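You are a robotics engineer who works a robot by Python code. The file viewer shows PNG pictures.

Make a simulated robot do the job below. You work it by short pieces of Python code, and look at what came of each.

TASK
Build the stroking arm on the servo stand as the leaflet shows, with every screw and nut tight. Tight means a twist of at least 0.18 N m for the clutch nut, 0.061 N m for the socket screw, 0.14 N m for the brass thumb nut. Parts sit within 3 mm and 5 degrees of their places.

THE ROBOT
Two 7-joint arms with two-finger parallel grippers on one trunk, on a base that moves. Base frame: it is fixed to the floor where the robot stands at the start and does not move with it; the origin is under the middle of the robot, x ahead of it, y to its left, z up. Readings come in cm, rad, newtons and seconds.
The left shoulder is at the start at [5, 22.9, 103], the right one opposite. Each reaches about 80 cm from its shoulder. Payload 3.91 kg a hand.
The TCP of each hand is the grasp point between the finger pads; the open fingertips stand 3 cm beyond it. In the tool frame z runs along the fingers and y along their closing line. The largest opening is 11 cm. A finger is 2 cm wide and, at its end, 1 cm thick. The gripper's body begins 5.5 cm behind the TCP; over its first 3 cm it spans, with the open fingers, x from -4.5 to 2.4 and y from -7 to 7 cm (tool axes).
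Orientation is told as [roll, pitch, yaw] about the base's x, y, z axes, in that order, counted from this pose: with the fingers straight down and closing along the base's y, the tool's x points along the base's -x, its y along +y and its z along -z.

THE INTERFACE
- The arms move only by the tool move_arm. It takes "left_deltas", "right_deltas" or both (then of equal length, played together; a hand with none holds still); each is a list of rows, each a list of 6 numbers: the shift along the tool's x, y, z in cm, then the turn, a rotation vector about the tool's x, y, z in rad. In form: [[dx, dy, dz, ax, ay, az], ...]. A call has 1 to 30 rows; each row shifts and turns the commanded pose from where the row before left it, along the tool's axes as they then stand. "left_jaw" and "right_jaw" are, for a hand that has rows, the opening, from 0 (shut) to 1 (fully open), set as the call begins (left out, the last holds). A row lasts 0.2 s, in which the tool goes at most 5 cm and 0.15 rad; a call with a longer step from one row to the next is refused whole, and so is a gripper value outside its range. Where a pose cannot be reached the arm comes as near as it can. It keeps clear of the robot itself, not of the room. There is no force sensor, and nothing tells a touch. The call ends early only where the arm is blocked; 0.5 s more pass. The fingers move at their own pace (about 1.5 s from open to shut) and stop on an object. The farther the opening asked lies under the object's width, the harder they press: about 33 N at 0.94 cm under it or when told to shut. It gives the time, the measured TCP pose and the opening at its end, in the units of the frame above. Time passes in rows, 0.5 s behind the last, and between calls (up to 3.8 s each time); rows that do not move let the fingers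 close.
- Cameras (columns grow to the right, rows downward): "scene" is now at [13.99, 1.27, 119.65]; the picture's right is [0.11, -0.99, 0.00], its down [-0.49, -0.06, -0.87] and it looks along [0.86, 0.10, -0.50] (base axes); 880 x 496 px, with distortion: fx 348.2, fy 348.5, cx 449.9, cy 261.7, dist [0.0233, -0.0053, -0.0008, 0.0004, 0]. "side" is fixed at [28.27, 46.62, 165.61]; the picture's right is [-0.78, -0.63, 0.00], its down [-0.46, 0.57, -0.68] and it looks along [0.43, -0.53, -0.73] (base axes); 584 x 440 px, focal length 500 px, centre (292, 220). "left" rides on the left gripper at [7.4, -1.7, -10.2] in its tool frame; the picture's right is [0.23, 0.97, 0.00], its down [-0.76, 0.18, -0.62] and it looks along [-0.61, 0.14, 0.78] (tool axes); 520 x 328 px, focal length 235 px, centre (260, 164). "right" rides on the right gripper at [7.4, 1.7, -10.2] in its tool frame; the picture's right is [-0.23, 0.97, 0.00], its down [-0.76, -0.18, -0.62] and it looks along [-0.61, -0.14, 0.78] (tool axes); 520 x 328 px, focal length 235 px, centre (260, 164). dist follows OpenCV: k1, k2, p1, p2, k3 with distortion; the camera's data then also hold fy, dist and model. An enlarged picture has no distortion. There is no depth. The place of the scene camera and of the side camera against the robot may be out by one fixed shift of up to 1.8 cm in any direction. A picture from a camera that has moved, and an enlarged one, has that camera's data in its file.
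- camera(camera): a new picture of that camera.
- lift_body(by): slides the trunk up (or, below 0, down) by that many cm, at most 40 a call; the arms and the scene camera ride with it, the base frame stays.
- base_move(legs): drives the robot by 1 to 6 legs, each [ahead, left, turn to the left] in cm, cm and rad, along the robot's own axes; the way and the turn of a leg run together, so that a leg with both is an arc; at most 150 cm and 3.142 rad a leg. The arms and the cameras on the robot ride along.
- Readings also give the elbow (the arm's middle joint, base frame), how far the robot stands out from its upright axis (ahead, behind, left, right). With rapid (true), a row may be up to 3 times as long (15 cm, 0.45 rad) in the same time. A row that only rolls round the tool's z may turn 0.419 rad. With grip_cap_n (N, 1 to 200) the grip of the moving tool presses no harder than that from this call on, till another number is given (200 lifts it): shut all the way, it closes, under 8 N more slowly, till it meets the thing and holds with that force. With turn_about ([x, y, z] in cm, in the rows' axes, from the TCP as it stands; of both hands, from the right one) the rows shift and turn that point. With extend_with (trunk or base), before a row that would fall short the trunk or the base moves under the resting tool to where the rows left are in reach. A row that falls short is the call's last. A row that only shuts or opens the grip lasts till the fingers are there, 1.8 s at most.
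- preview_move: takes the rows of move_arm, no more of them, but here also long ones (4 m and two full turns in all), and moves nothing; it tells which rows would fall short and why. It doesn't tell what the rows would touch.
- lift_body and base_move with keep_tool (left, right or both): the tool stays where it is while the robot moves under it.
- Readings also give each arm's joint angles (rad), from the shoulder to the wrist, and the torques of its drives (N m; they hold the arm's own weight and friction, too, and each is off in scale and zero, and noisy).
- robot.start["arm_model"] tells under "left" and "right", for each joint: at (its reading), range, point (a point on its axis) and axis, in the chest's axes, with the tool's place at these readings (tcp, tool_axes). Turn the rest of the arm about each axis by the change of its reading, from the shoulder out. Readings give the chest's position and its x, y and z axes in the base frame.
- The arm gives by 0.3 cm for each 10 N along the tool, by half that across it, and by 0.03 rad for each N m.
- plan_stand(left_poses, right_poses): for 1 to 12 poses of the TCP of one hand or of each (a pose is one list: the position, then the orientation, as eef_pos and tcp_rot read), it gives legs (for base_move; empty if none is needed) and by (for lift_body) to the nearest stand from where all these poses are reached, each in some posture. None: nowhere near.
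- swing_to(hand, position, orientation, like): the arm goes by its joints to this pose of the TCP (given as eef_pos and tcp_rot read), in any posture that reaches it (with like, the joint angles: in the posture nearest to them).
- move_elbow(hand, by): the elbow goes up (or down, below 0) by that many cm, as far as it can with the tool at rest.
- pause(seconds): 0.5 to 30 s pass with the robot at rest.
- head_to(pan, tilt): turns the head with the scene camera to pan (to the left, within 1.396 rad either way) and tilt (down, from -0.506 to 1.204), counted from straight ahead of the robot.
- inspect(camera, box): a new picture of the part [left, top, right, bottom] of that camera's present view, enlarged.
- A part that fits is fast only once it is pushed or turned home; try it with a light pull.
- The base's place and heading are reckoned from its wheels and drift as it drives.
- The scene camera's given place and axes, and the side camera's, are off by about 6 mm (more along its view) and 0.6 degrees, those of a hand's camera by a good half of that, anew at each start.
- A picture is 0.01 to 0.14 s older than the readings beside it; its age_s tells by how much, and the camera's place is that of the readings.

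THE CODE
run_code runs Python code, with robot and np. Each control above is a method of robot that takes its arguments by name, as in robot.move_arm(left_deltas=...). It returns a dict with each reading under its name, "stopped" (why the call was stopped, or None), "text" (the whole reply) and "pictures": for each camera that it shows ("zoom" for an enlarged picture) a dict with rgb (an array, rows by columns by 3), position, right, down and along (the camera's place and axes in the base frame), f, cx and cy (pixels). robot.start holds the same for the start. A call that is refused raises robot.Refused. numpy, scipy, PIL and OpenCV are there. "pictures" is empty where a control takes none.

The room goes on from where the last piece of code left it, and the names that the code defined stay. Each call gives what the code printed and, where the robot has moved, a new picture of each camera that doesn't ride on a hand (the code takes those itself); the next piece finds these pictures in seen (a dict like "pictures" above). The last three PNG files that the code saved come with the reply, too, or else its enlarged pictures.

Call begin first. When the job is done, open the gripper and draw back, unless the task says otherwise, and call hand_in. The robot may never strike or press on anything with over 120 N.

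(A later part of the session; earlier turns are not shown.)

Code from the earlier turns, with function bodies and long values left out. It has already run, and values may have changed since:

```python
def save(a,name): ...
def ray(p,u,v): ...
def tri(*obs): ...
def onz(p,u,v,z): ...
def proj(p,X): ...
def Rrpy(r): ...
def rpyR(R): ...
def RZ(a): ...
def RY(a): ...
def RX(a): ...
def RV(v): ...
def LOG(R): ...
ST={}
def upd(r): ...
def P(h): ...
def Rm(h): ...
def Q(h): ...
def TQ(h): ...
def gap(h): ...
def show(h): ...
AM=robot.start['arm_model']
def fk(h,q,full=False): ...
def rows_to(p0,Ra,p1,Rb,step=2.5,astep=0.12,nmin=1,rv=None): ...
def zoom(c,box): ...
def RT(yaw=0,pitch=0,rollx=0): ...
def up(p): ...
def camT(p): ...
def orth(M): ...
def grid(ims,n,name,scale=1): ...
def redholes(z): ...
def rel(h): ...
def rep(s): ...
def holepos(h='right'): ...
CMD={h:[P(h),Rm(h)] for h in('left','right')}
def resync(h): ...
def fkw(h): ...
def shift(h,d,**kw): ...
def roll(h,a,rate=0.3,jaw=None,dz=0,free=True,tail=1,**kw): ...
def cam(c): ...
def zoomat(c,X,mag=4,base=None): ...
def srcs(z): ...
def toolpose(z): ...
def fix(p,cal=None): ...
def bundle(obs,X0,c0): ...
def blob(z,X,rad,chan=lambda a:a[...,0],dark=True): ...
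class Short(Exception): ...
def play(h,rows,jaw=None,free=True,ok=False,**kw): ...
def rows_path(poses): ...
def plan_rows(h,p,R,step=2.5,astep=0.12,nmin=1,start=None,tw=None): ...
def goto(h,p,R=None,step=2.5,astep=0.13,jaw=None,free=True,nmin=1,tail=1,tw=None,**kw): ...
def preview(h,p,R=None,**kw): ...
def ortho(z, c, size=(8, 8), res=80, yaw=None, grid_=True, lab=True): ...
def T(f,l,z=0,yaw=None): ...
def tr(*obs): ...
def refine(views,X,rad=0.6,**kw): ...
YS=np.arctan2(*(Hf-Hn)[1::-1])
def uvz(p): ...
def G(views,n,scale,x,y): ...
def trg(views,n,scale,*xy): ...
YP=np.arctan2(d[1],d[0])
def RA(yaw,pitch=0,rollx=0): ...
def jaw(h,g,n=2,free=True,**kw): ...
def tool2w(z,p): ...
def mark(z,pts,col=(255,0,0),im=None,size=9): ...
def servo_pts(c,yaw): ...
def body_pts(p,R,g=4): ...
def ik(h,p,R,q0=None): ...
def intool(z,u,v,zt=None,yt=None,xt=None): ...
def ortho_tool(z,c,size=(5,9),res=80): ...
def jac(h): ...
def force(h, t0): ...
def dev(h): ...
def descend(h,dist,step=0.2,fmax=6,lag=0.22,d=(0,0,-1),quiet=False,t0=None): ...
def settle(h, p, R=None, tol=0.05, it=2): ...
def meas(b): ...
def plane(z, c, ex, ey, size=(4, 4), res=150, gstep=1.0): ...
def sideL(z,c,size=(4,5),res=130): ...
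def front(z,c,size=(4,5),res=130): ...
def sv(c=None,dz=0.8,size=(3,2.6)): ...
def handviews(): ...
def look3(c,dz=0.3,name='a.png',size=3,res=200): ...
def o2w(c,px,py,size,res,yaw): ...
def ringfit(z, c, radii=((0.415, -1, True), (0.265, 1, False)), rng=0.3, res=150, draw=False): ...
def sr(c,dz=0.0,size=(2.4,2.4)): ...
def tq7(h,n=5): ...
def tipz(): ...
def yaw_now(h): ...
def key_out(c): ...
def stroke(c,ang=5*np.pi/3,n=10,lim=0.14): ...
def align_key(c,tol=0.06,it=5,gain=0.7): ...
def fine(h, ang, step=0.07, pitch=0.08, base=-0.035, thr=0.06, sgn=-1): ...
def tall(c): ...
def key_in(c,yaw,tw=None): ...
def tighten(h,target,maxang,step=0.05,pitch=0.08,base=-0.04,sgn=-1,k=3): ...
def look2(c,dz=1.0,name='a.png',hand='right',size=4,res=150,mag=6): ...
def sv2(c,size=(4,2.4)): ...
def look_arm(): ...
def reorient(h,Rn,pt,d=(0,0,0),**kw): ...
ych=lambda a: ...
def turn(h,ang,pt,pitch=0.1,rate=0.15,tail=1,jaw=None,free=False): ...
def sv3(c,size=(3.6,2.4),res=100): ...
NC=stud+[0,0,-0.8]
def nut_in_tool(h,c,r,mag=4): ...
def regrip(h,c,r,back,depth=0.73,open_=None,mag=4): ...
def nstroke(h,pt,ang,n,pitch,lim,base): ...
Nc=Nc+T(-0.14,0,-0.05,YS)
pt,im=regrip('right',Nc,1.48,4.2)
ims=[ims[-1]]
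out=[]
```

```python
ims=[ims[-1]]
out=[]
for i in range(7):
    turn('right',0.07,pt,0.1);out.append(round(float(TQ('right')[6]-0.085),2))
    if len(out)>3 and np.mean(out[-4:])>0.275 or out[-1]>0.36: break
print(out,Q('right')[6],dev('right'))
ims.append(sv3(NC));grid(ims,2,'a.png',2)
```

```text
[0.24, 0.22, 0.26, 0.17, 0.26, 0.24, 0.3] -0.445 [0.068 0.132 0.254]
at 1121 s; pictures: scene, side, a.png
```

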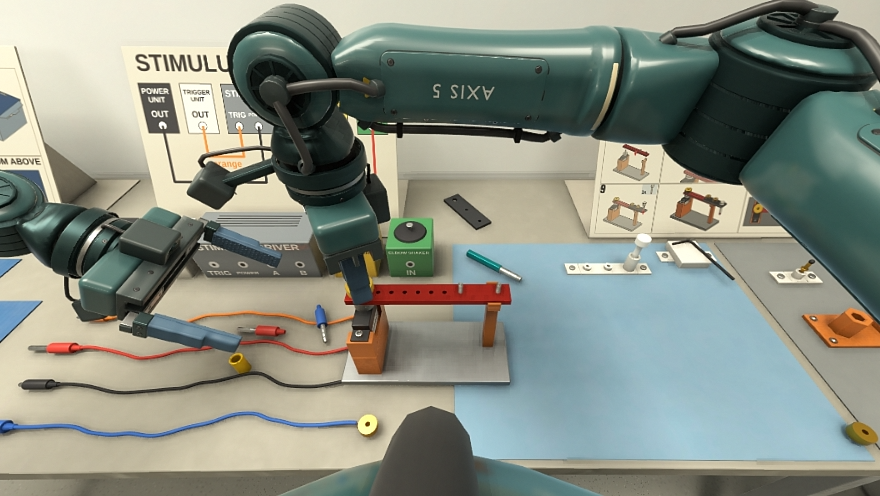

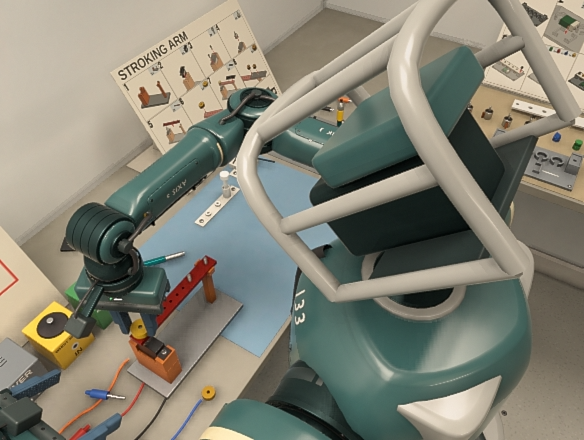

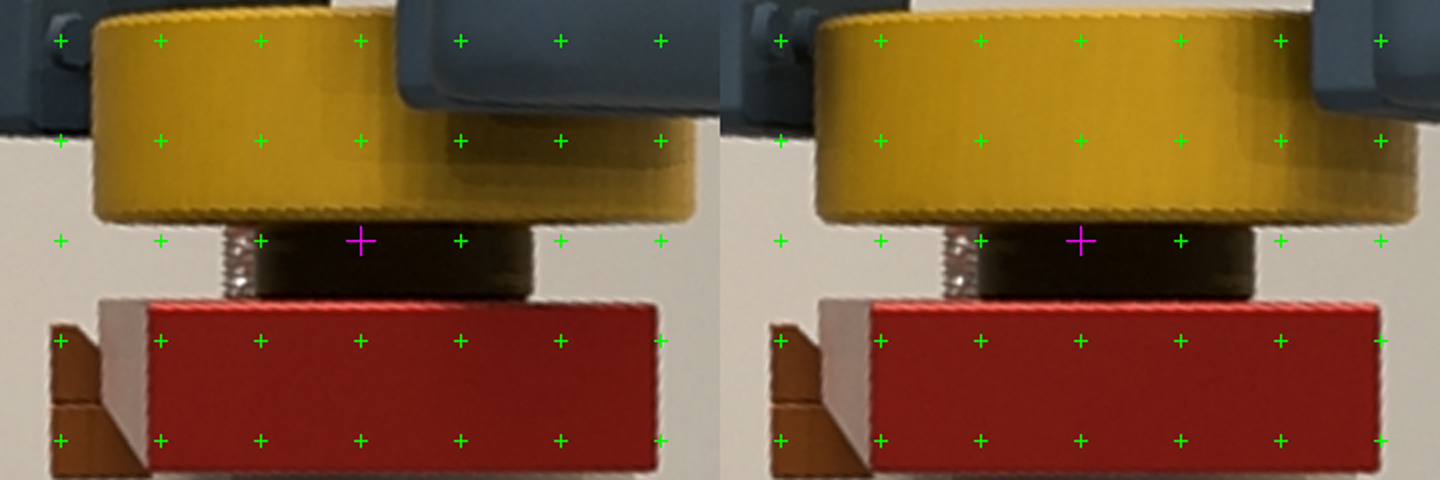

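```python
out=[]
for i in range(5):
    turn('right',0.07,pt,0.1);out.append(round(float(TQ('right')[6]-0.085),2))
    if len(out)>3 and np.mean(out[-4:])>0.29 or out[-1]>0.38: break
print(out,Q('right')[6],dev('right'))
i1=sv3(NC)
jaw('right',4.3,free=False)
out=[]
for i in range(10):
    turn('right',0.07,pt,0.0);out.append(round(float(TQ('right')[6]-0.085),2))
print('open',out,np.mean(out))
shift('right',[0,0,4],free=True)
grid([i1,sv3(NC)],2,'a.png',2)
```

```text
[0.24, 0.32, 0.24, 0.32, 0.29] -0.094 [0.086 0.173 0.235]
open [0.02, -0.04, -0.06, 0.03, 0.0, -0.03, -0.04, 0.0, 0.0, 0.0] -0.012
at 1130 s; pictures: scene, side, a.png
```

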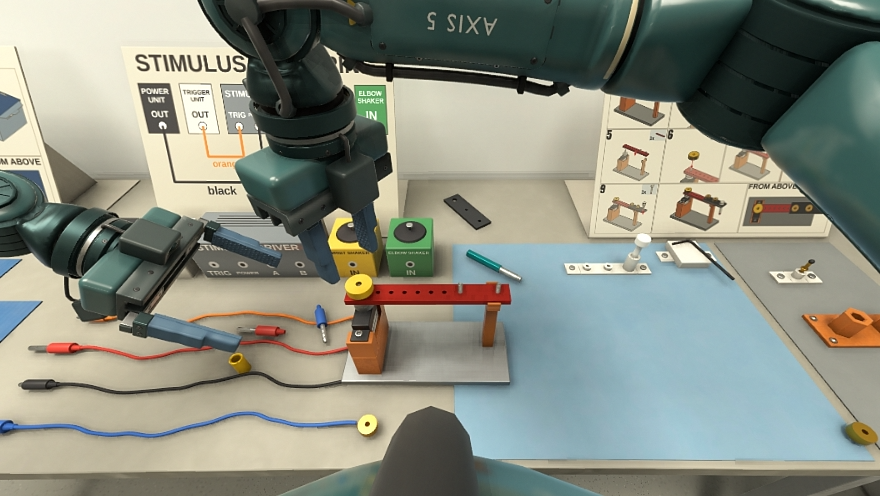

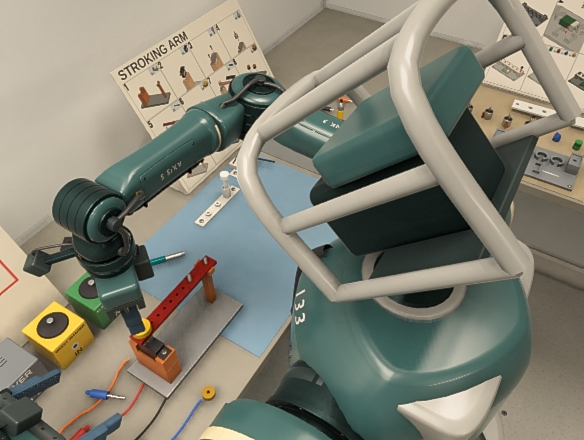

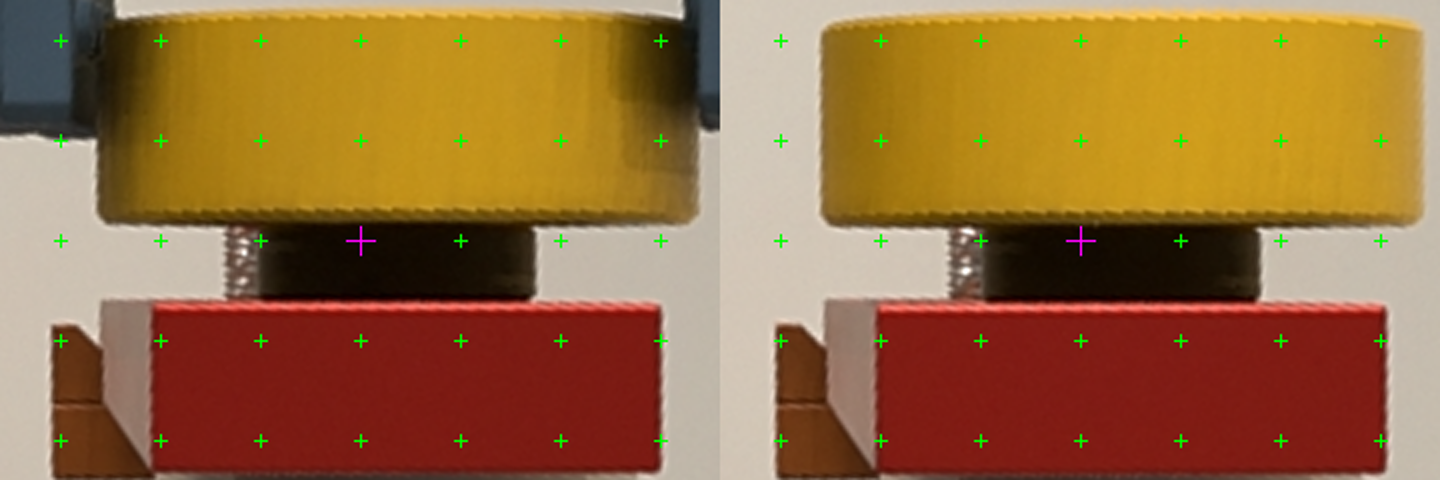

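```python
print(uvz(P('right')),Q('right'),uvz(P('left')),Q('left'))
shift('right',[0,0,1.5],free=True)
goto('right',T(68,-8,106),RT(0,0),free=True)
print(uvz(P('right')),Q('right'))
z=robot.inspect(camera='scene',box=[590,60,850,245])['pictures']['zoom']
from PIL import Image
Image.fromarray(z['rgb']).save('a.png');print(z['rgb'].shape)
```

```text
[ 74.762  19.701 104.69 ] [ 1.752 -0.019 -1.491  1.522 -1.389  1.655  0.599] [74.913 33.459 97.5  ] [ 1.21   1.398 -1.408  1.944  2.44  -1.037 -1.407]
[ 68.041  -7.95  106.21 ] [ 1.618  0.925 -1.236  2.323 -1.29   1.817 -1.702]
(497, 880, 3)
at 1135 s; pictures: scene, side, a.png
```

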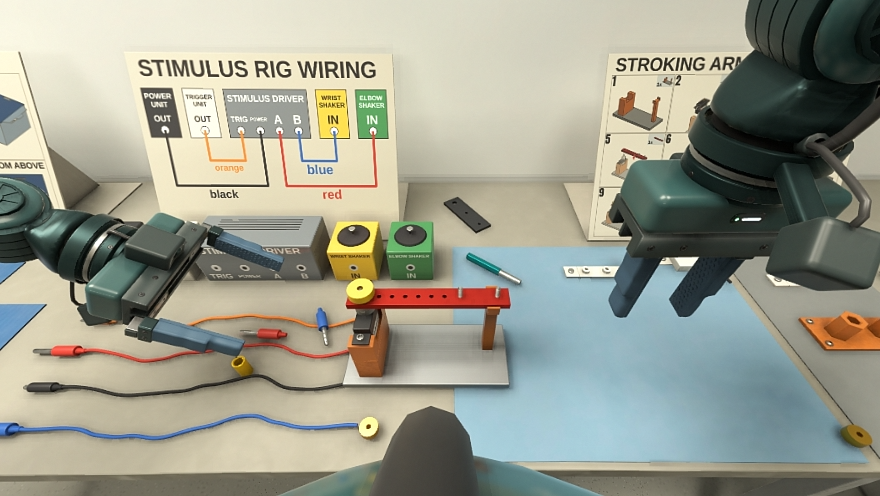

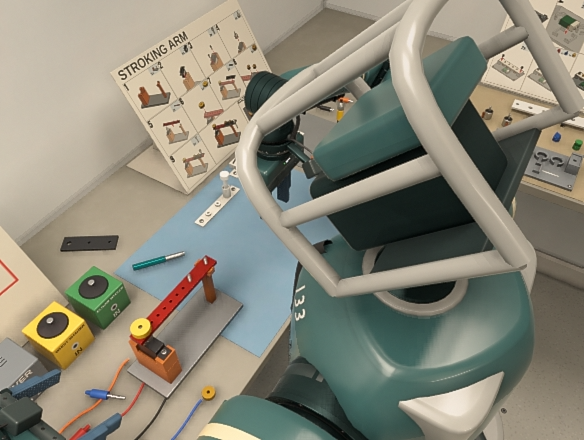

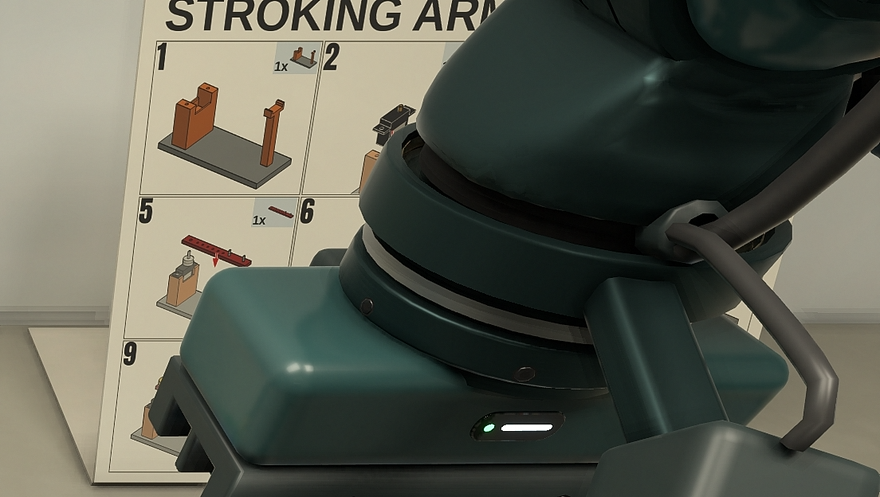

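```python
goto('right',T(78,-22,106),RT(0,-0.75),free=True)
c=cam('right');Image.fromarray(c['rgb']).resize((1040,656)).save('a.png')
```

```text
at 1137 s; pictures: scene, side, a.png
```

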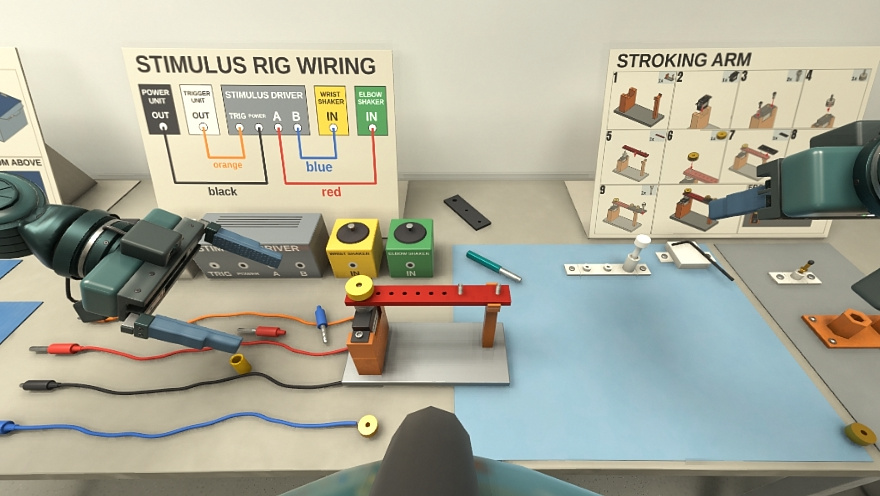

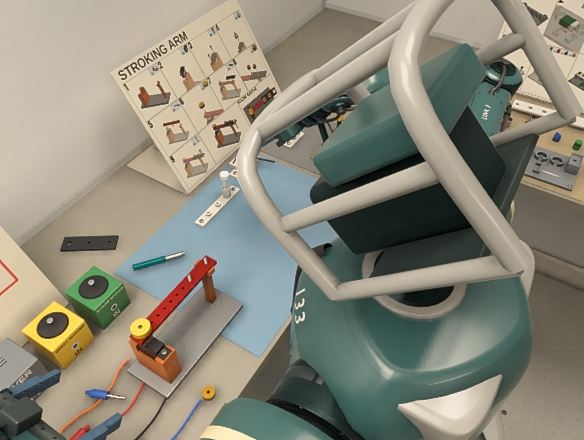

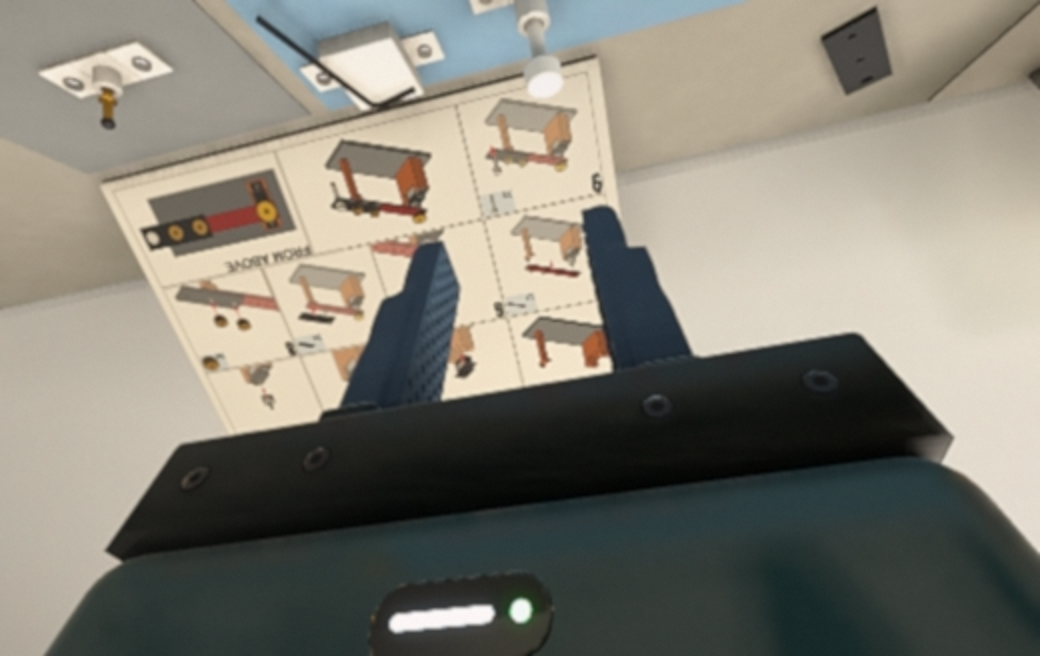

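```python
def zb(c,box): return robot.inspect(camera=c,box=box)['pictures']['zoom']['rgb']
a=[zb('right',b)[::-1,::-1] for b in ([55,70,160,136],[70,120,195,199],[150,50,235,120],[230,40,300,110])]
for x in a: print(x.shape)
W=Image.new('RGB',(1800,1200))
for i,x in enumerate(a):
    im=Image.fromarray(np.ascontiguousarray(x));im=im.resize((900,int(900*im.size[1]/im.size[0])),Image.LANCZOS);W.paste(im,((i%2)*900,(i//2)*600))
W.save('a.png')
```

```text
(328, 520, 3)
(328, 520, 3)
(328, 520, 3)
(328, 520, 3)
at 1137 s; pictures: a.png
```

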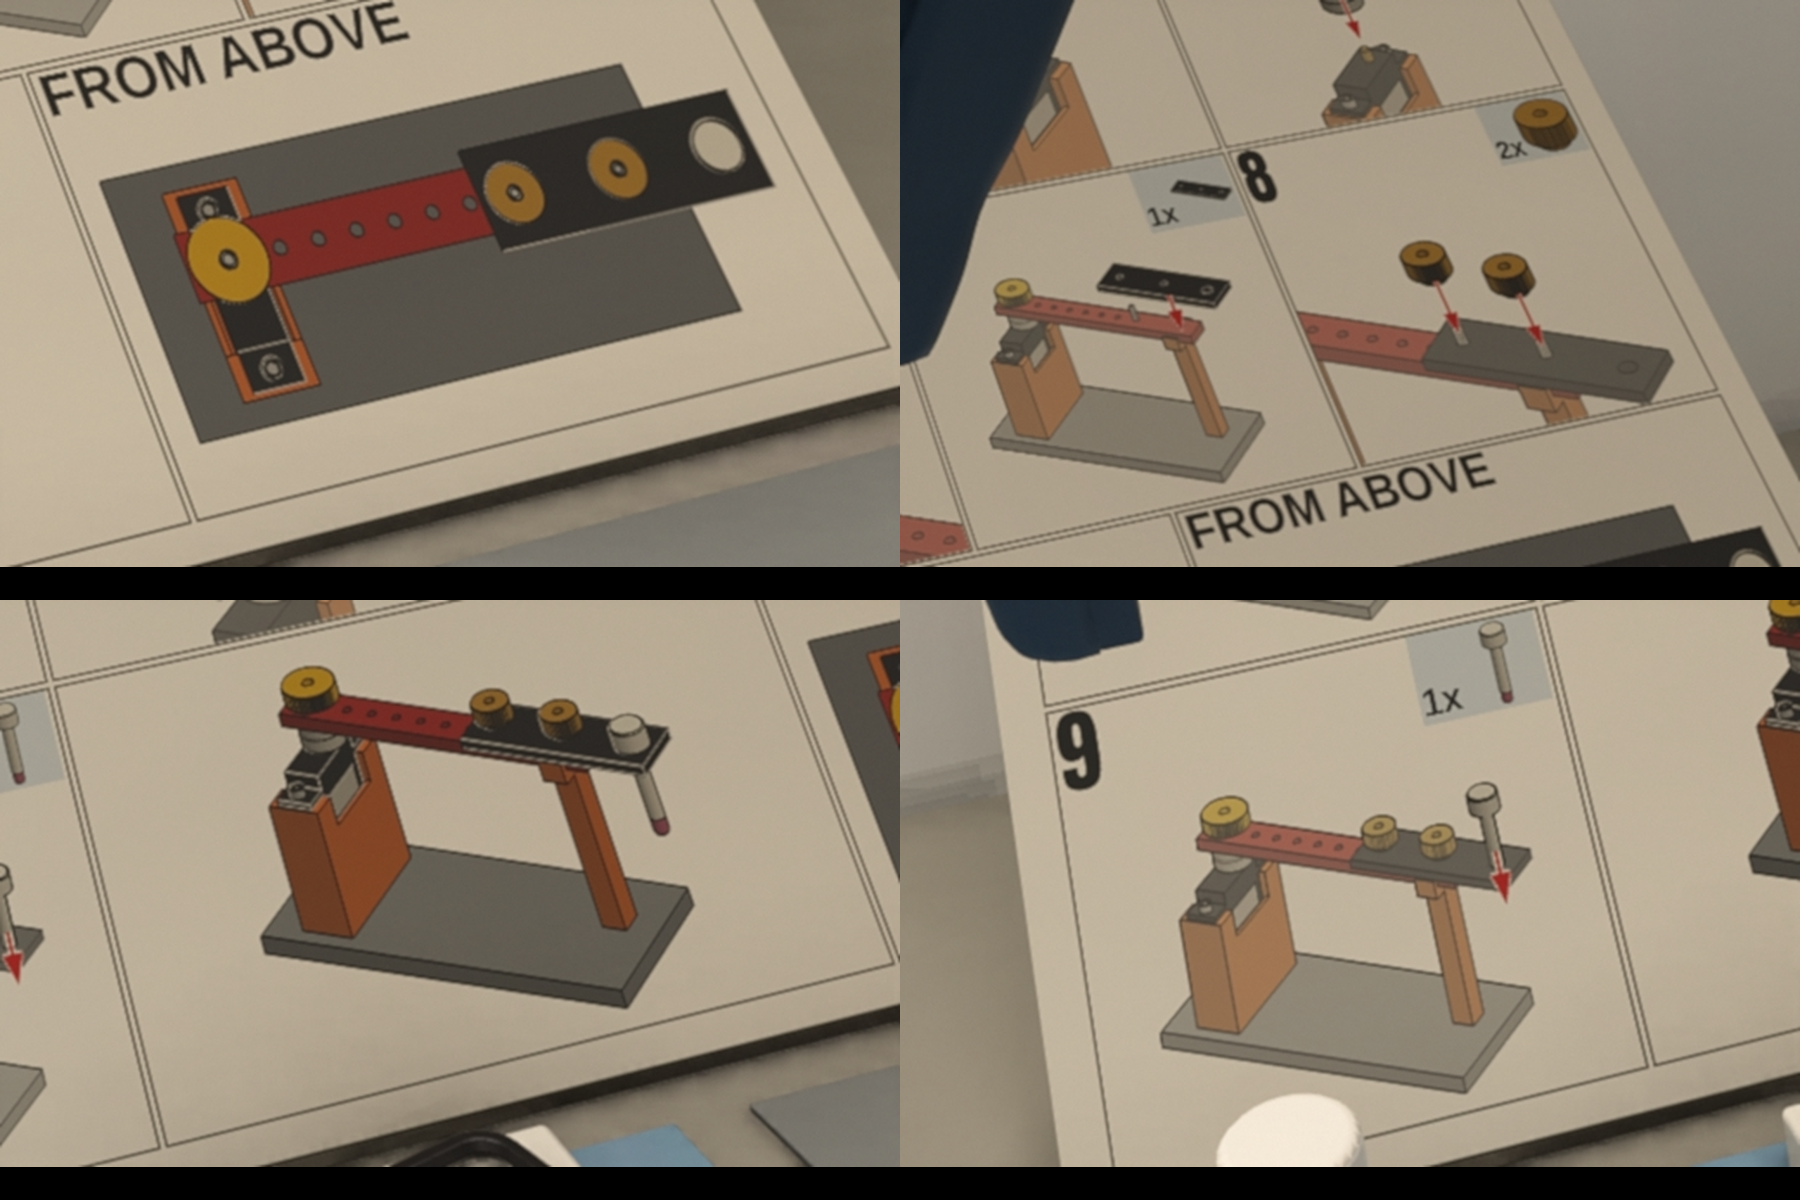

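```python
goto('right',T(68,-14,105),RT(0,0),free=True)
shift('left',T(0,3,7),free=True)
r=robot.pause(seconds=0.5);print(r['text'])
```

```text
t: 1140.3
left_eef_pos: [68.68, 46.9, 104.6]
left_tcp_rot: [0.001, -0.997, -1.438]
left_finger_gap: 11.02
left_joint angles: [1.213, 1.463, -1.208, 1.92, 2.485, -1.222, -1.307]
left_joint torques: [6.59, 3.21, 6.6, 0.08, 0.76, 0.15, -0.02]
left_elbow: [37.38, 69.68, 114.2]
right_eef_pos: [69.26, -3.8, 105.12]
right_tcp_rot: [-0.004, 0.0, 0.144]
right_finger_gap: 4.35
right_joint angles: [1.524, 1.152, -1.159, 2.347, -1.321, 1.848, -1.911]
right_joint torques: [12.03, 0.16, 3.17, -1.46, 0.08, 0.05, 0.02]
right_elbow: [61.76, -31.84, 115.64]
trunk travel left (down, up): [-37.5, 12.8]
robot x, y, heading: [35.36, 15.4, 0.149]
stands out: [44.9, 29.5, 59.6, 56.9]
chest position: [35.16, 15.42, 115.59]
chest axes: [[0.989, 0.1481, 0.0], [-0.1481, 0.989, 0.0], [0.0, 0.0, 1.0]]
head pan, tilt: [-0.002, 0.798]
at 1140 s; pictures: scene, side
```

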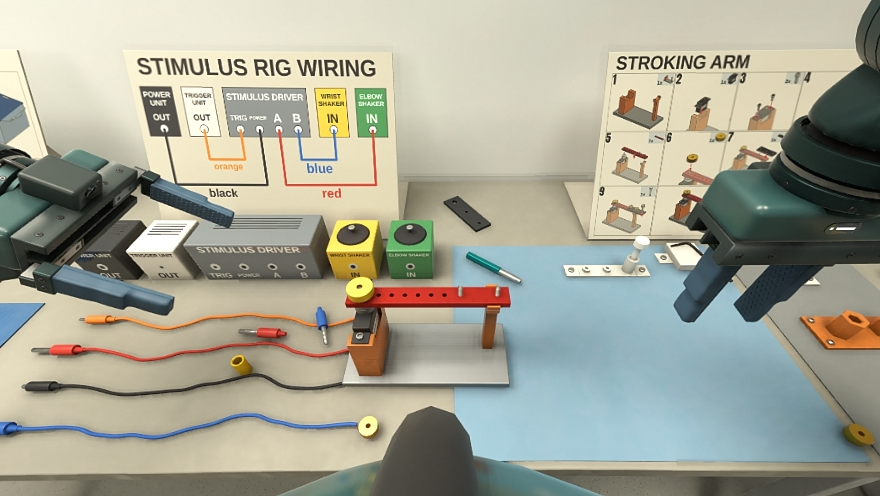

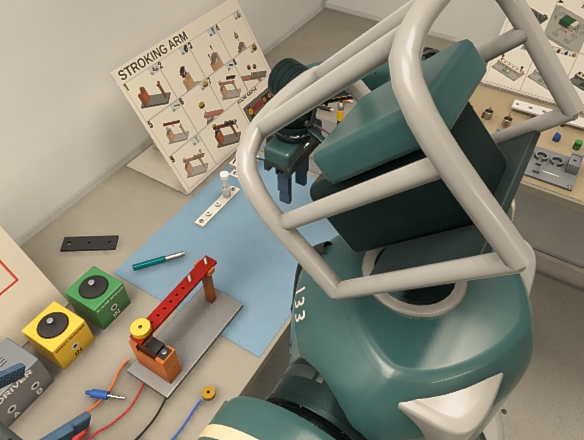

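```python
pp2=np.array([103.23,20.96,85.53])
qg=np.array([-1.6,0.3,1.2,1.0,1.3,1.2,0.])
print(AM['left']['range'])
qm=Q('right')
for du,dv in [(7.3,-7),(7.3,-15),(7.3,-22),(10,-7),(10,-15),(10,-22)]:
  for dz in (0,-3):
    for pit in (0,-0.1,-0.2):
        tgt=np.array([pp2[0],pp2[1],88.1])-T(du,dv,dz)
        q,e=ik('left',tgt,RA(YP,pit),np.array([1.2,0.3,-1.2,0.6,1.3,-1.2,0]))
        print(du,dv,dz,pit,np.round(q,2),round(e,2))
```

```text
[[-1.15192, 2.96706], [-0.40143, 2.56563], [-2.56563, 2.56563], [0.03491, 2.51327], [-2.86234, 2.86234], [-2.00713, 2.00713], [-3.00197, 3.00197]]
7.3 -7 0 0 [ 1.34 -0.11 -1.28  0.5   1.18 -1.52  1.17] 0.0
7.3 -7 0 -0.1 [ 1.32 -0.06 -1.29  0.66  1.09 -1.52  1.27] 0.0
7.3 -7 0 -0.2 [ 1.3  -0.03 -1.3   0.77  0.99 -1.52  1.36] 0.0
7.3 -7 -3 0 [ 1.39 -0.09 -1.26  0.56  1.2  -1.58  1.2 ] 0.0
7.3 -7 -3 -0.1 [ 1.36 -0.05 -1.28  0.7   1.11 -1.57  1.29] 0.0
7.3 -7 -3 -0.2 [ 1.34 -0.02 -1.29  0.81  1.01 -1.57  1.37] 0.0
7.3 -15 0 0 [ 1.3   0.15 -1.25  0.79  1.19 -1.57  1.17] 0.0
7.3 -15 0 -0.1 [ 1.28  0.18 -1.26  0.91  1.09 -1.56  1.25] 0.0
7.3 -15 0 -0.2 [ 1.25  0.2  -1.25  1.    0.98 -1.55  1.32] 0.0
7.3 -15 -3 0 [ 1.34  0.16 -1.24  0.82  1.21 -1.62  1.19] 0.0
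7.3 -15 -3 -0.1 [ 1.32  0.19 -1.24  0.94  1.11 -1.61  1.26] 0.0
7.3 -15 -3 -0.2 [ 1.3   0.21 -1.24  1.04  1.01 -1.61  1.33] 0.0
7.3 -22 0 0 [ 1.28  0.32 -1.23  0.89  1.2  -1.58  1.1 ] 0.0
7.3 -22 0 -0.1 [ 1.25  0.35 -1.23  1.01  1.11 -1.56  1.18] 0.0
7.3 -22 0 -0.2 [ 1.22  0.37 -1.22  1.11  1.   -1.55  1.25] 0.0
7.3 -22 -3 0 [ 1.32  0.33 -1.22  0.92  1.22 -1.63  1.12] 0.0
7.3 -22 -3 -0.1 [ 1.3   0.36 -1.22  1.04  1.13 -1.61  1.19] 0.0
7.3 -22 -3 -0.2 [ 1.27  0.38 -1.21  1.14  1.03 -1.6   1.25] 0.0
10 -7 0 0 [ 1.29  0.02 -1.26  0.81  1.16 -1.59  1.33] 0.0
10 -7 0 -0.1 [ 1.27  0.04 -1.27  0.91  1.06 -1.59  1.4 ] 0.0
10 -7 0 -0.2 [ 1.25  0.05 -1.27  0.99  0.95 -1.59  1.46] 0.0
10 -7 -3 0 [ 1.33  0.03 -1.25  0.85  1.18 -1.64  1.35] 0.0
10 -7 -3 -0.1 [ 1.31  0.05 -1.26  0.94  1.09 -1.64  1.41] 0.0
10 -7 -3 -0.2 [ 1.29  0.06 -1.26  1.02  0.98 -1.65  1.47] 0.0
10 -15 0 0 [ 1.25  0.24 -1.24  1.01  1.18 -1.61  1.29] 0.0
10 -15 0 -0.1 [ 1.23  0.26 -1.23  1.11  1.07 -1.61  1.35] 0.0
10 -15 0 -0.2 [ 1.2   0.27 -1.23  1.19  0.95 -1.62  1.4 ] 0.0
10 -15 -3 0 [ 1.3   0.25 -1.23  1.04  1.2  -1.66  1.3 ] 0.0
10 -15 -3 -0.1 [ 1.28  0.27 -1.22  1.13  1.1  -1.66  1.36] 0.0
10 -15 -3 -0.2 [ 1.25  0.28 -1.22  1.21  0.99 -1.67  1.41] 0.0
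10 -22 0 0 [ 1.23  0.41 -1.22  1.1   1.2  -1.61  1.21] 0.0
10 -22 0 -0.1 [ 1.21  0.43 -1.21  1.19  1.1  -1.6   1.27] 0.0
10 -22 0 -0.2 [ 1.18  0.44 -1.2   1.28  0.98 -1.6   1.32] 0.0
10 -22 -3 0 [ 1.28  0.42 -1.21  1.13  1.23 -1.67  1.22] 0.0
10 -22 -3 -0.1 [ 1.26  0.44 -1.2   1.22  1.13 -1.65  1.28] 0.0
10 -22 -3 -0.2 [ 1.23  0.45 -1.19  1.3   1.01 -1.65  1.33] 0.0
at 1140 s; pictures: none, as the robot has not moved
```

```python
print(preview('left',T(70,40,107),RT(0,0)))
goto('left',T(70,40,107),RT(0,0),free=True,jaw=5.5/11)
print(Q('left'),uvz(P('left')))
r=robot.base_move(legs=[[7.2,-15,0]]);upd(r);print(r['text'])
upd(robot.pause(seconds=1));resync('left');resync('right')
print(uvz(P('left')),uvz(P('right')))
```

```text
every row is in reach
[ 1.531  1.293 -1.143  2.229  1.806 -1.885  0.972] [ 69.907  40.029 106.99 ]
t: 1146.1
left_eef_pos: [72.65, 35.89, 107.09]
left_tcp_rot: [0.003, 0.001, 0.152]
left_finger_gap: 5.49
left_joint angles: [1.531, 1.295, -1.141, 2.231, 1.806, -1.883, 0.97]
left_joint torques: [6.99, 0.94, 5.44, -1.17, 0.05, -0.11, -0.01]
left_elbow: [51.91, 55.23, 116.51]
right_eef_pos: [78.46, -17.82, 105.2]
right_tcp_rot: [-0.004, 0.0, 0.144]
right_finger_gap: 4.35
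right_joint angles: [1.513, 1.155, -1.164, 2.353, -1.333, 1.84, -1.913]
right_joint torques: [12.13, -0.05, 3.78, -1.26, 0.09, 0.08, 0.09]
right_elbow: [70.86, -45.53, 116.18]
trunk travel left (down, up): [-37.9, 12.4]
robot x, y, heading: [44.42, 1.74, 0.146]
stands out: [37.6, 29.5, 58.8, 56.9]
chest position: [44.37, 1.4, 115.92]
chest axes: [[0.9889, 0.1485, -0.0001], [-0.1485, 0.9889, 0.0003], [0.0002, -0.0003, 1.0]]
head pan, tilt: [-0.002, 0.798]
[ 77.15   24.795 107.08 ] [ 74.984 -29.196 105.22 ]
at 1147 s; pictures: scene, side
```

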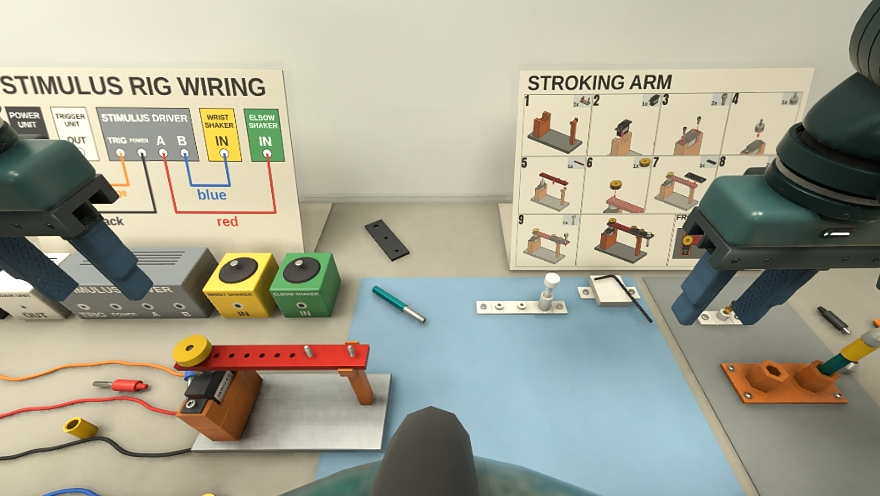

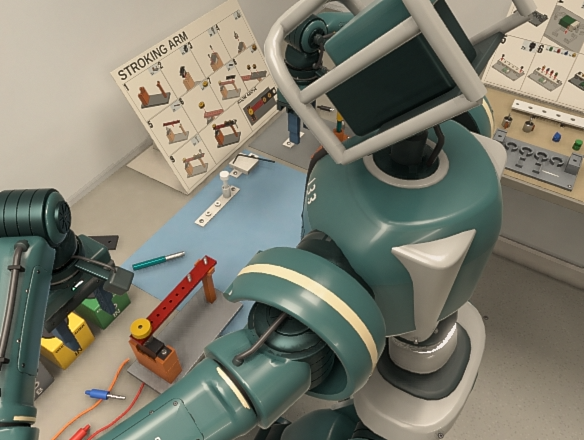

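```python
s=fix(cam('scene'))
b=onz(s,304,252,85.1);print('bottom',uvz(b))
for z in (100,105,110,115): print(z,uvz(onz(s,283,69,z)))
```

```text
bottom [102.807  21.546  85.1  ]
100 [153.493  36.856 100.   ]
105 [137.194  29.775 105.   ]
110 [120.896  22.693 110.   ]
115 [104.598  15.612 115.   ]
at 1147 s; pictures: none, as the robot has not moved
```

```python
goto('left',T(86,6,105),RA(0.4,0),free=True)
pa=np.array([pp2[0],pp2[1],96.0])
print(preview('left',pa,RA(YP,0)))
goto('left',pa,RA(YP,0),free=True,step=2)
print(Q('left'),ST['left_elbow'] if 'left_elbow' in ST else '',ST['chest position'])
zp=zoomat('left',pp2,2.0)
grid([ortho(zp,pp2,(6,13),60,YP),cam('left')['rgb']],2,'a.png')
```

```text
every row is in reach
[ 1.525  0.202 -1.482  0.857  1.487 -1.599  1.229] [75.55, 33.44, 114.23] [44.47, 1.48, 115.56]
at 1152 s; pictures: scene, side, a.png
```

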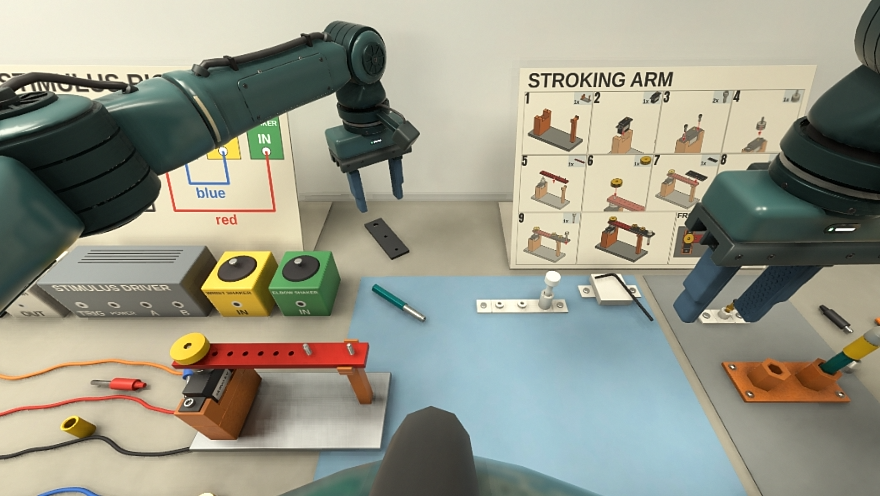

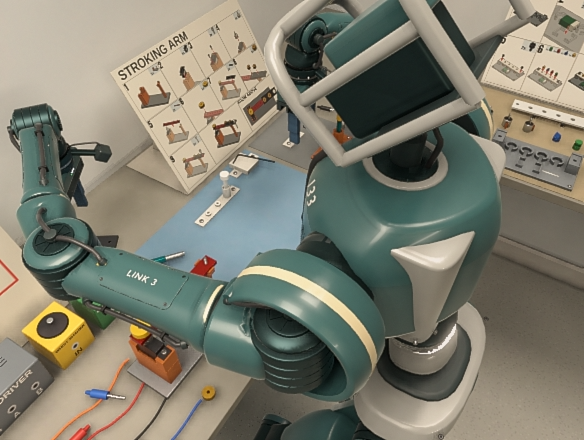

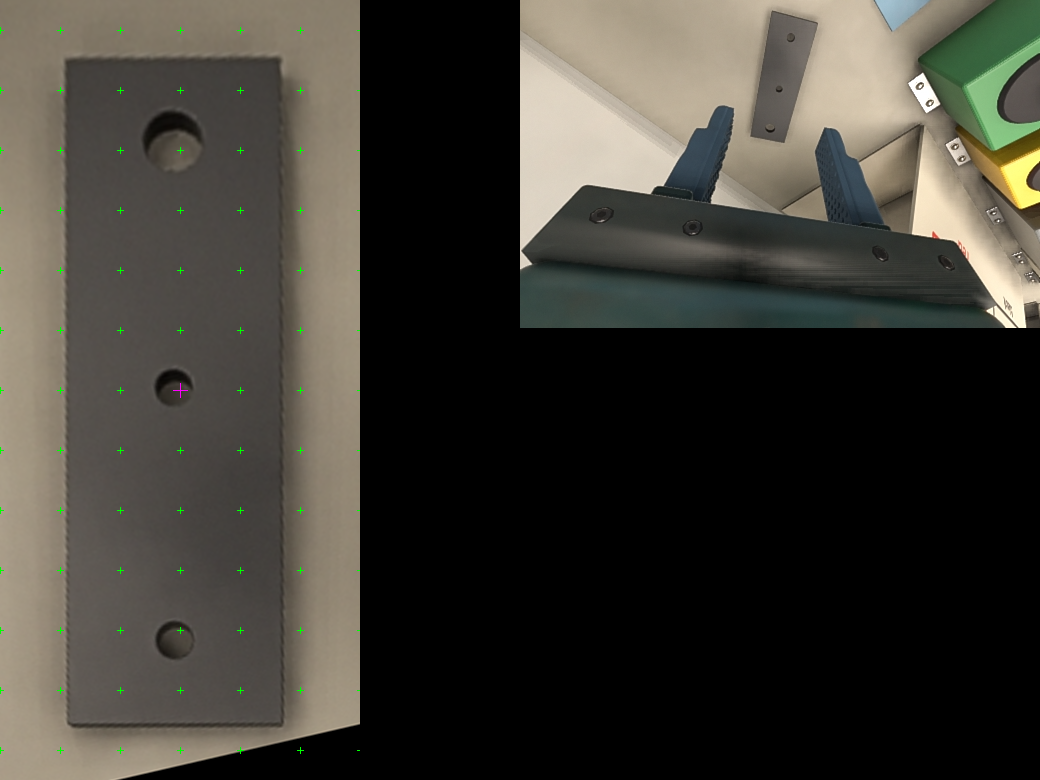

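```python
pp2=pp2+T(0.04,0.1,0,YP);YP=YP+0.003
goto('left',[pp2[0],pp2[1],89.6],RA(YP,0),free=True,step=1.5,jaw=5.0/11,tail=3)
zp2=zoomat('left',pp2,1.6)
print(RZ(-YP)@(fix(zp2)['tool'][0]-pp2),dev('left'),LOG(fix(zp2)['tool'][1]@RA(YP,0).T))
grid([ortho(zp2,pp2,(7,13),60,YP),cam('left')['rgb']],2,'a.png')
```

```text
[ 0.009 -0.171  4.188] [ 0.107 -0.081  0.084] [-0.002 -0.004 -0.005]
at 1154 s; pictures: scene, side, a.png
```

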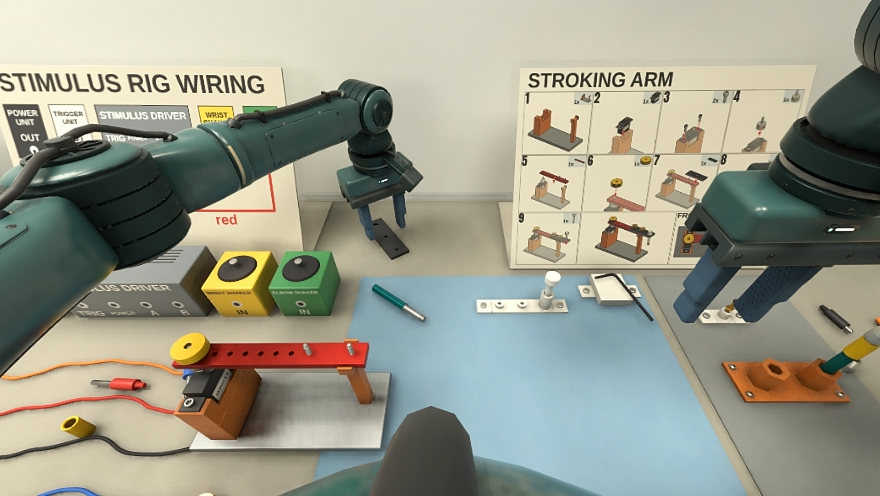

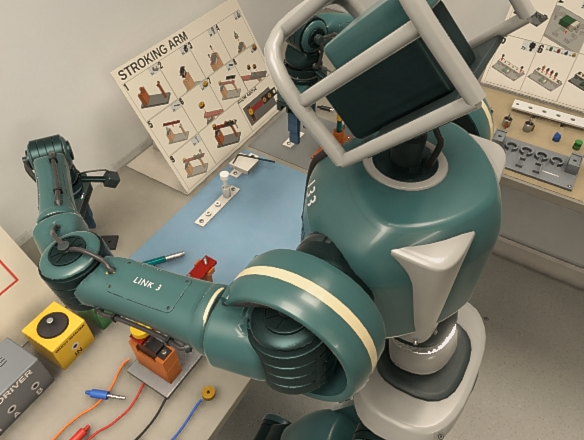

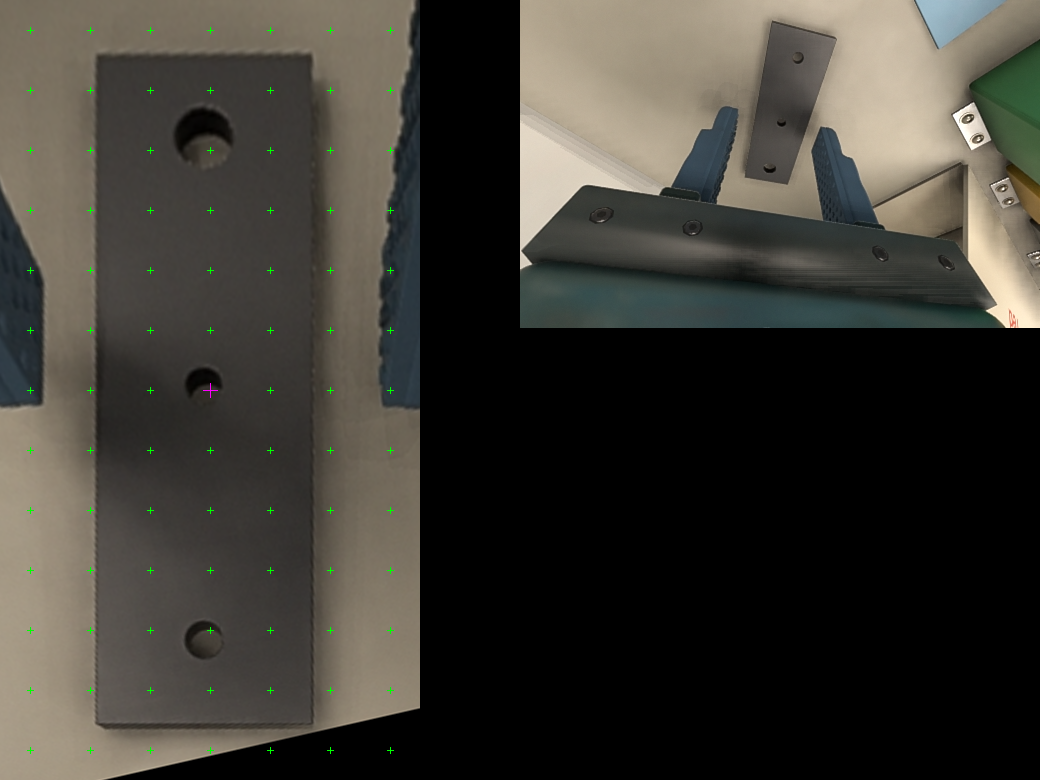

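```python
shift('left',T(0,0.25,-0.8,YP),free=False,tail=2)
descend('left',1.05,0.15,fmax=5,lag=0.2)
print(P('left'),CMD['left'][0],fkw('left')[0] if True else '')
```

```text
0 cmd z 88.71 dev [-0.   -0.16 -0.02] F [-0. -0. -0.]
1 cmd z 88.58 dev [ 0.02 -0.11  0.01] F [-0.6  0.3  0.8]
2 cmd z 88.45 dev [-0.04 -0.11 -0.01] F [0.  0.2 0.1]
3 cmd z 88.32 dev [-0.01 -0.1   0.07] F [-0.   0.4  0.2]
4 cmd z 88.19 dev [-0.04 -0.05 -0.01] F [-0.2  0.3  0.4]
5 cmd z 88.06 dev [-0.14 -0.05 -0.03] F [-0.3  0.1  0.4]
6 cmd z 87.93 dev [-0.06 -0.11  0.08] F [ 0.2 -0.  -0.8]
7 cmd z 87.80 dev [-0.05 -0.09  0.13] F [ 0.5 -0.1  1.1]
[103.12  21.19  87.98] [103.036  21.212  87.795] [103.123  21.323  87.965]
at 1159 s; pictures: scene, side
```

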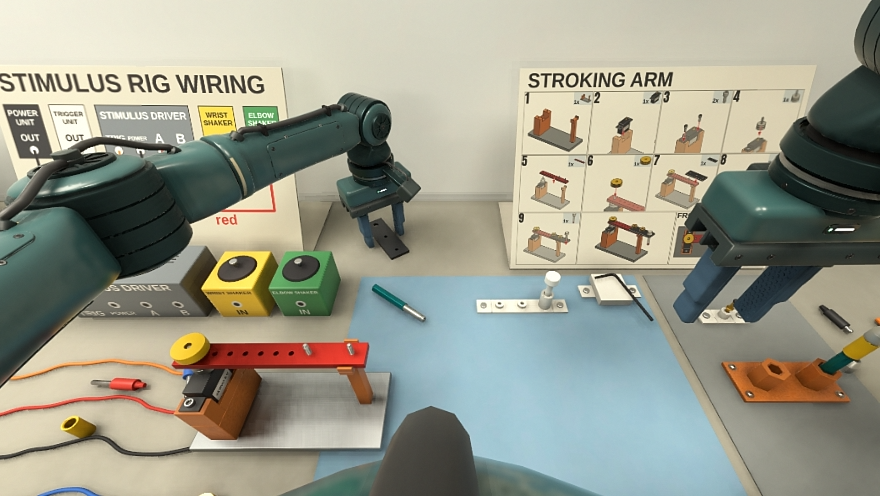

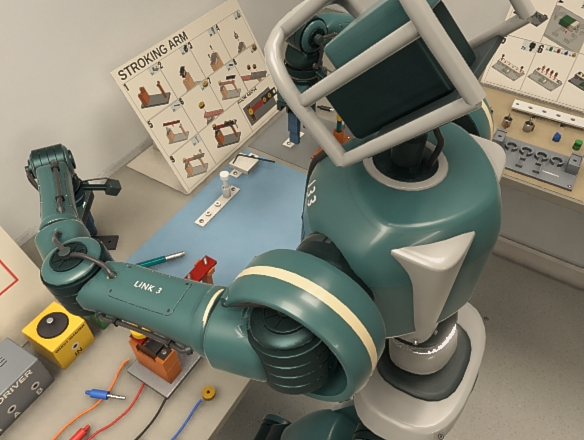

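```python
t0=TQ('left').copy()
descend('left',0.2,0.1,fmax=2.5,lag=0.12,t0=t0)
print(P('left'),CMD['left'][0],fkw('left')[0])
```

```text
0 cmd z 87.70 dev [-0.01 -0.03  0.12] F [2.  0.5 2.2]
1 cmd z 87.60 dev [-0.02 -0.04  0.19] F [-0.6  2.2  4. ]
[103.13  21.17  87.97] [103.036  21.212  87.595] [103.088  21.265  87.959]
at 1160 s; pictures: scene, side
```

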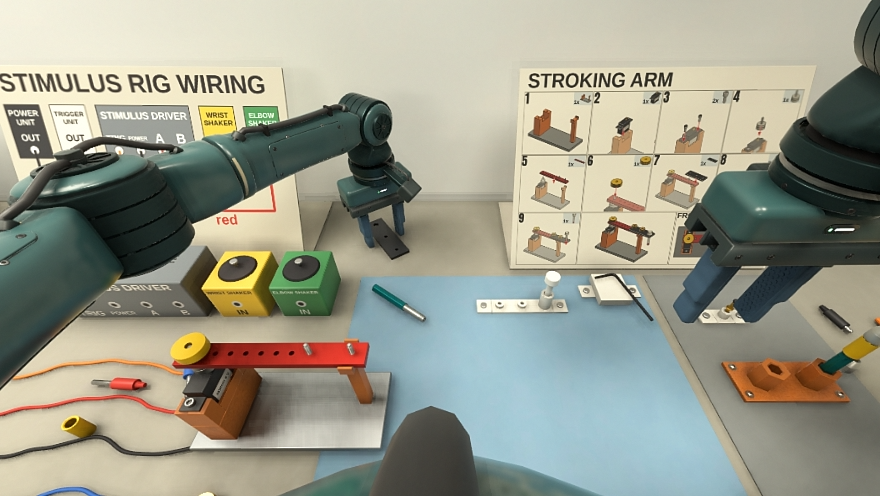

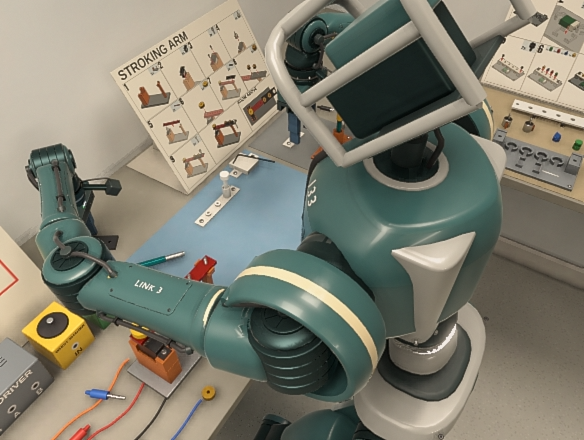

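```python
shift('left',[0,0,0.45],free=False,tail=2);print(fkw('left')[0])
print(jaw('left',3.9),jaw('left',0))
z1=zoomat('left',pp2,1.6)
shift('left',[0,0,1.5],free=False,step=0.5,tail=2)
z2=zoomat('left',pp2+[0,0,1.5],1.6);print(gap('left'))
zt=fix(z1)['tool'][0][2]-85.5;print(zt)
grid([ortho_tool(z1,[0,0,zt],(6,13),65),ortho_tool(z2,[0,0,zt],(6,13),65),zoomat('scene',pp2+[0,0,2],8)['rgb']],3,'a.png')
```

```text
[103.117  21.27   88.112]
3.85 3.5
3.5
2.634107183685387
at 1163 s; pictures: scene, side
```

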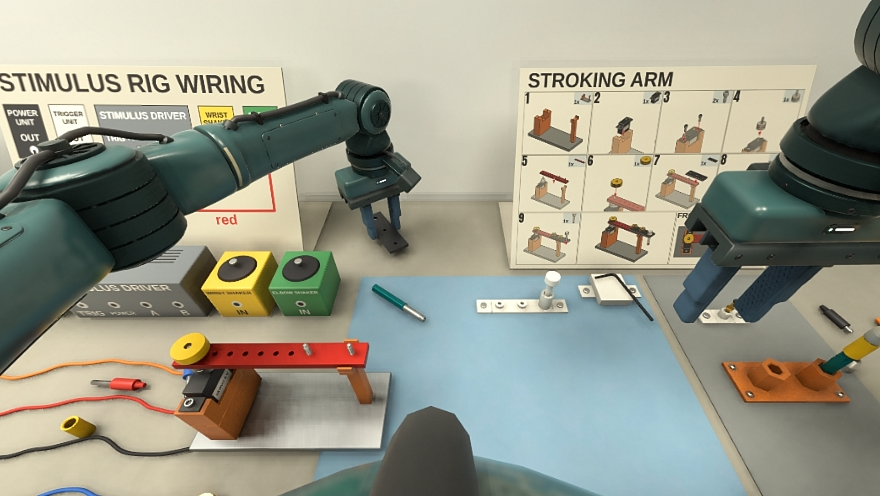

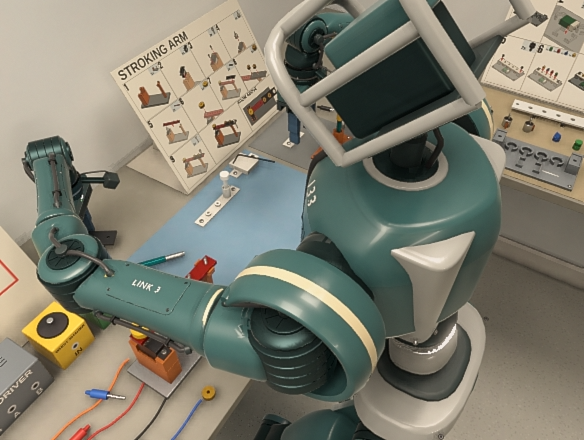

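```python
grid([ortho_tool(z1,[0,0,zt],(6,13),65),ortho_tool(z2,[0,0,zt],(6,13),65)],2,'a.png')
```

```text
at 1163 s; pictures: a.png
```

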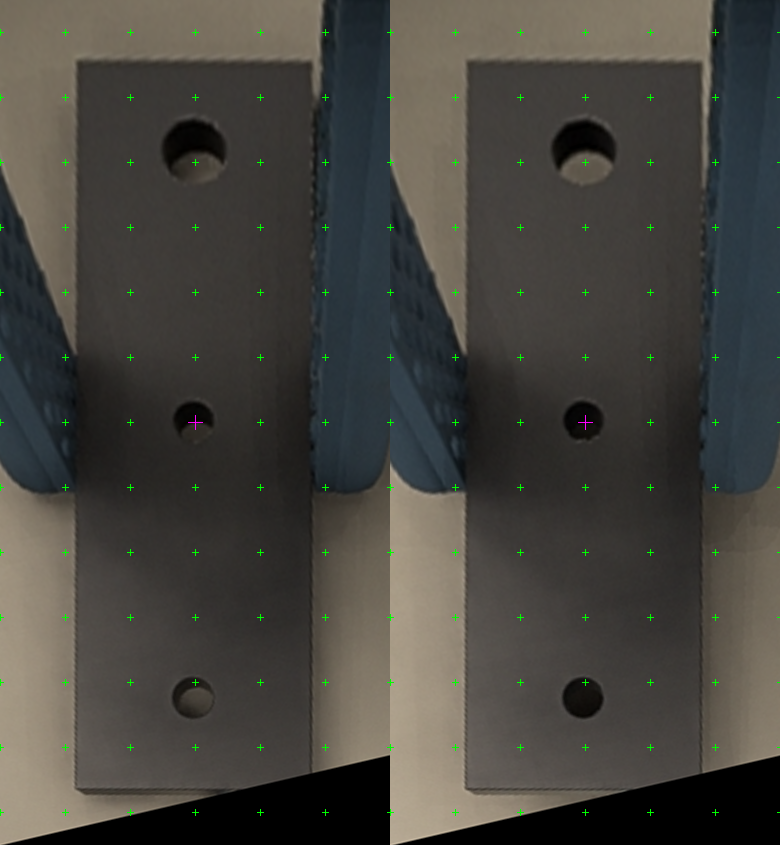

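```python
H1=np.array([4.23,0.035,2.63]);H2=np.array([-0.02,0.03,2.63])
shift('left',[0,0,8],free=True,step=1.5)
goto('left',T(90,4,105),RA(0.2,0),free=True,step=2,astep=0.1)
YA=YS-np.pi/2
print(preview('left',T(74.6,-4,105),RA(YA,0)))
print(uvz(P('right')),Q('left'))
```

```text
every row is in reach
[ 74.984 -29.196 105.24 ] [ 1.667  0.482 -1.408  1.658  1.672 -1.768  1.244]
at 1167 s; pictures: scene, side
```

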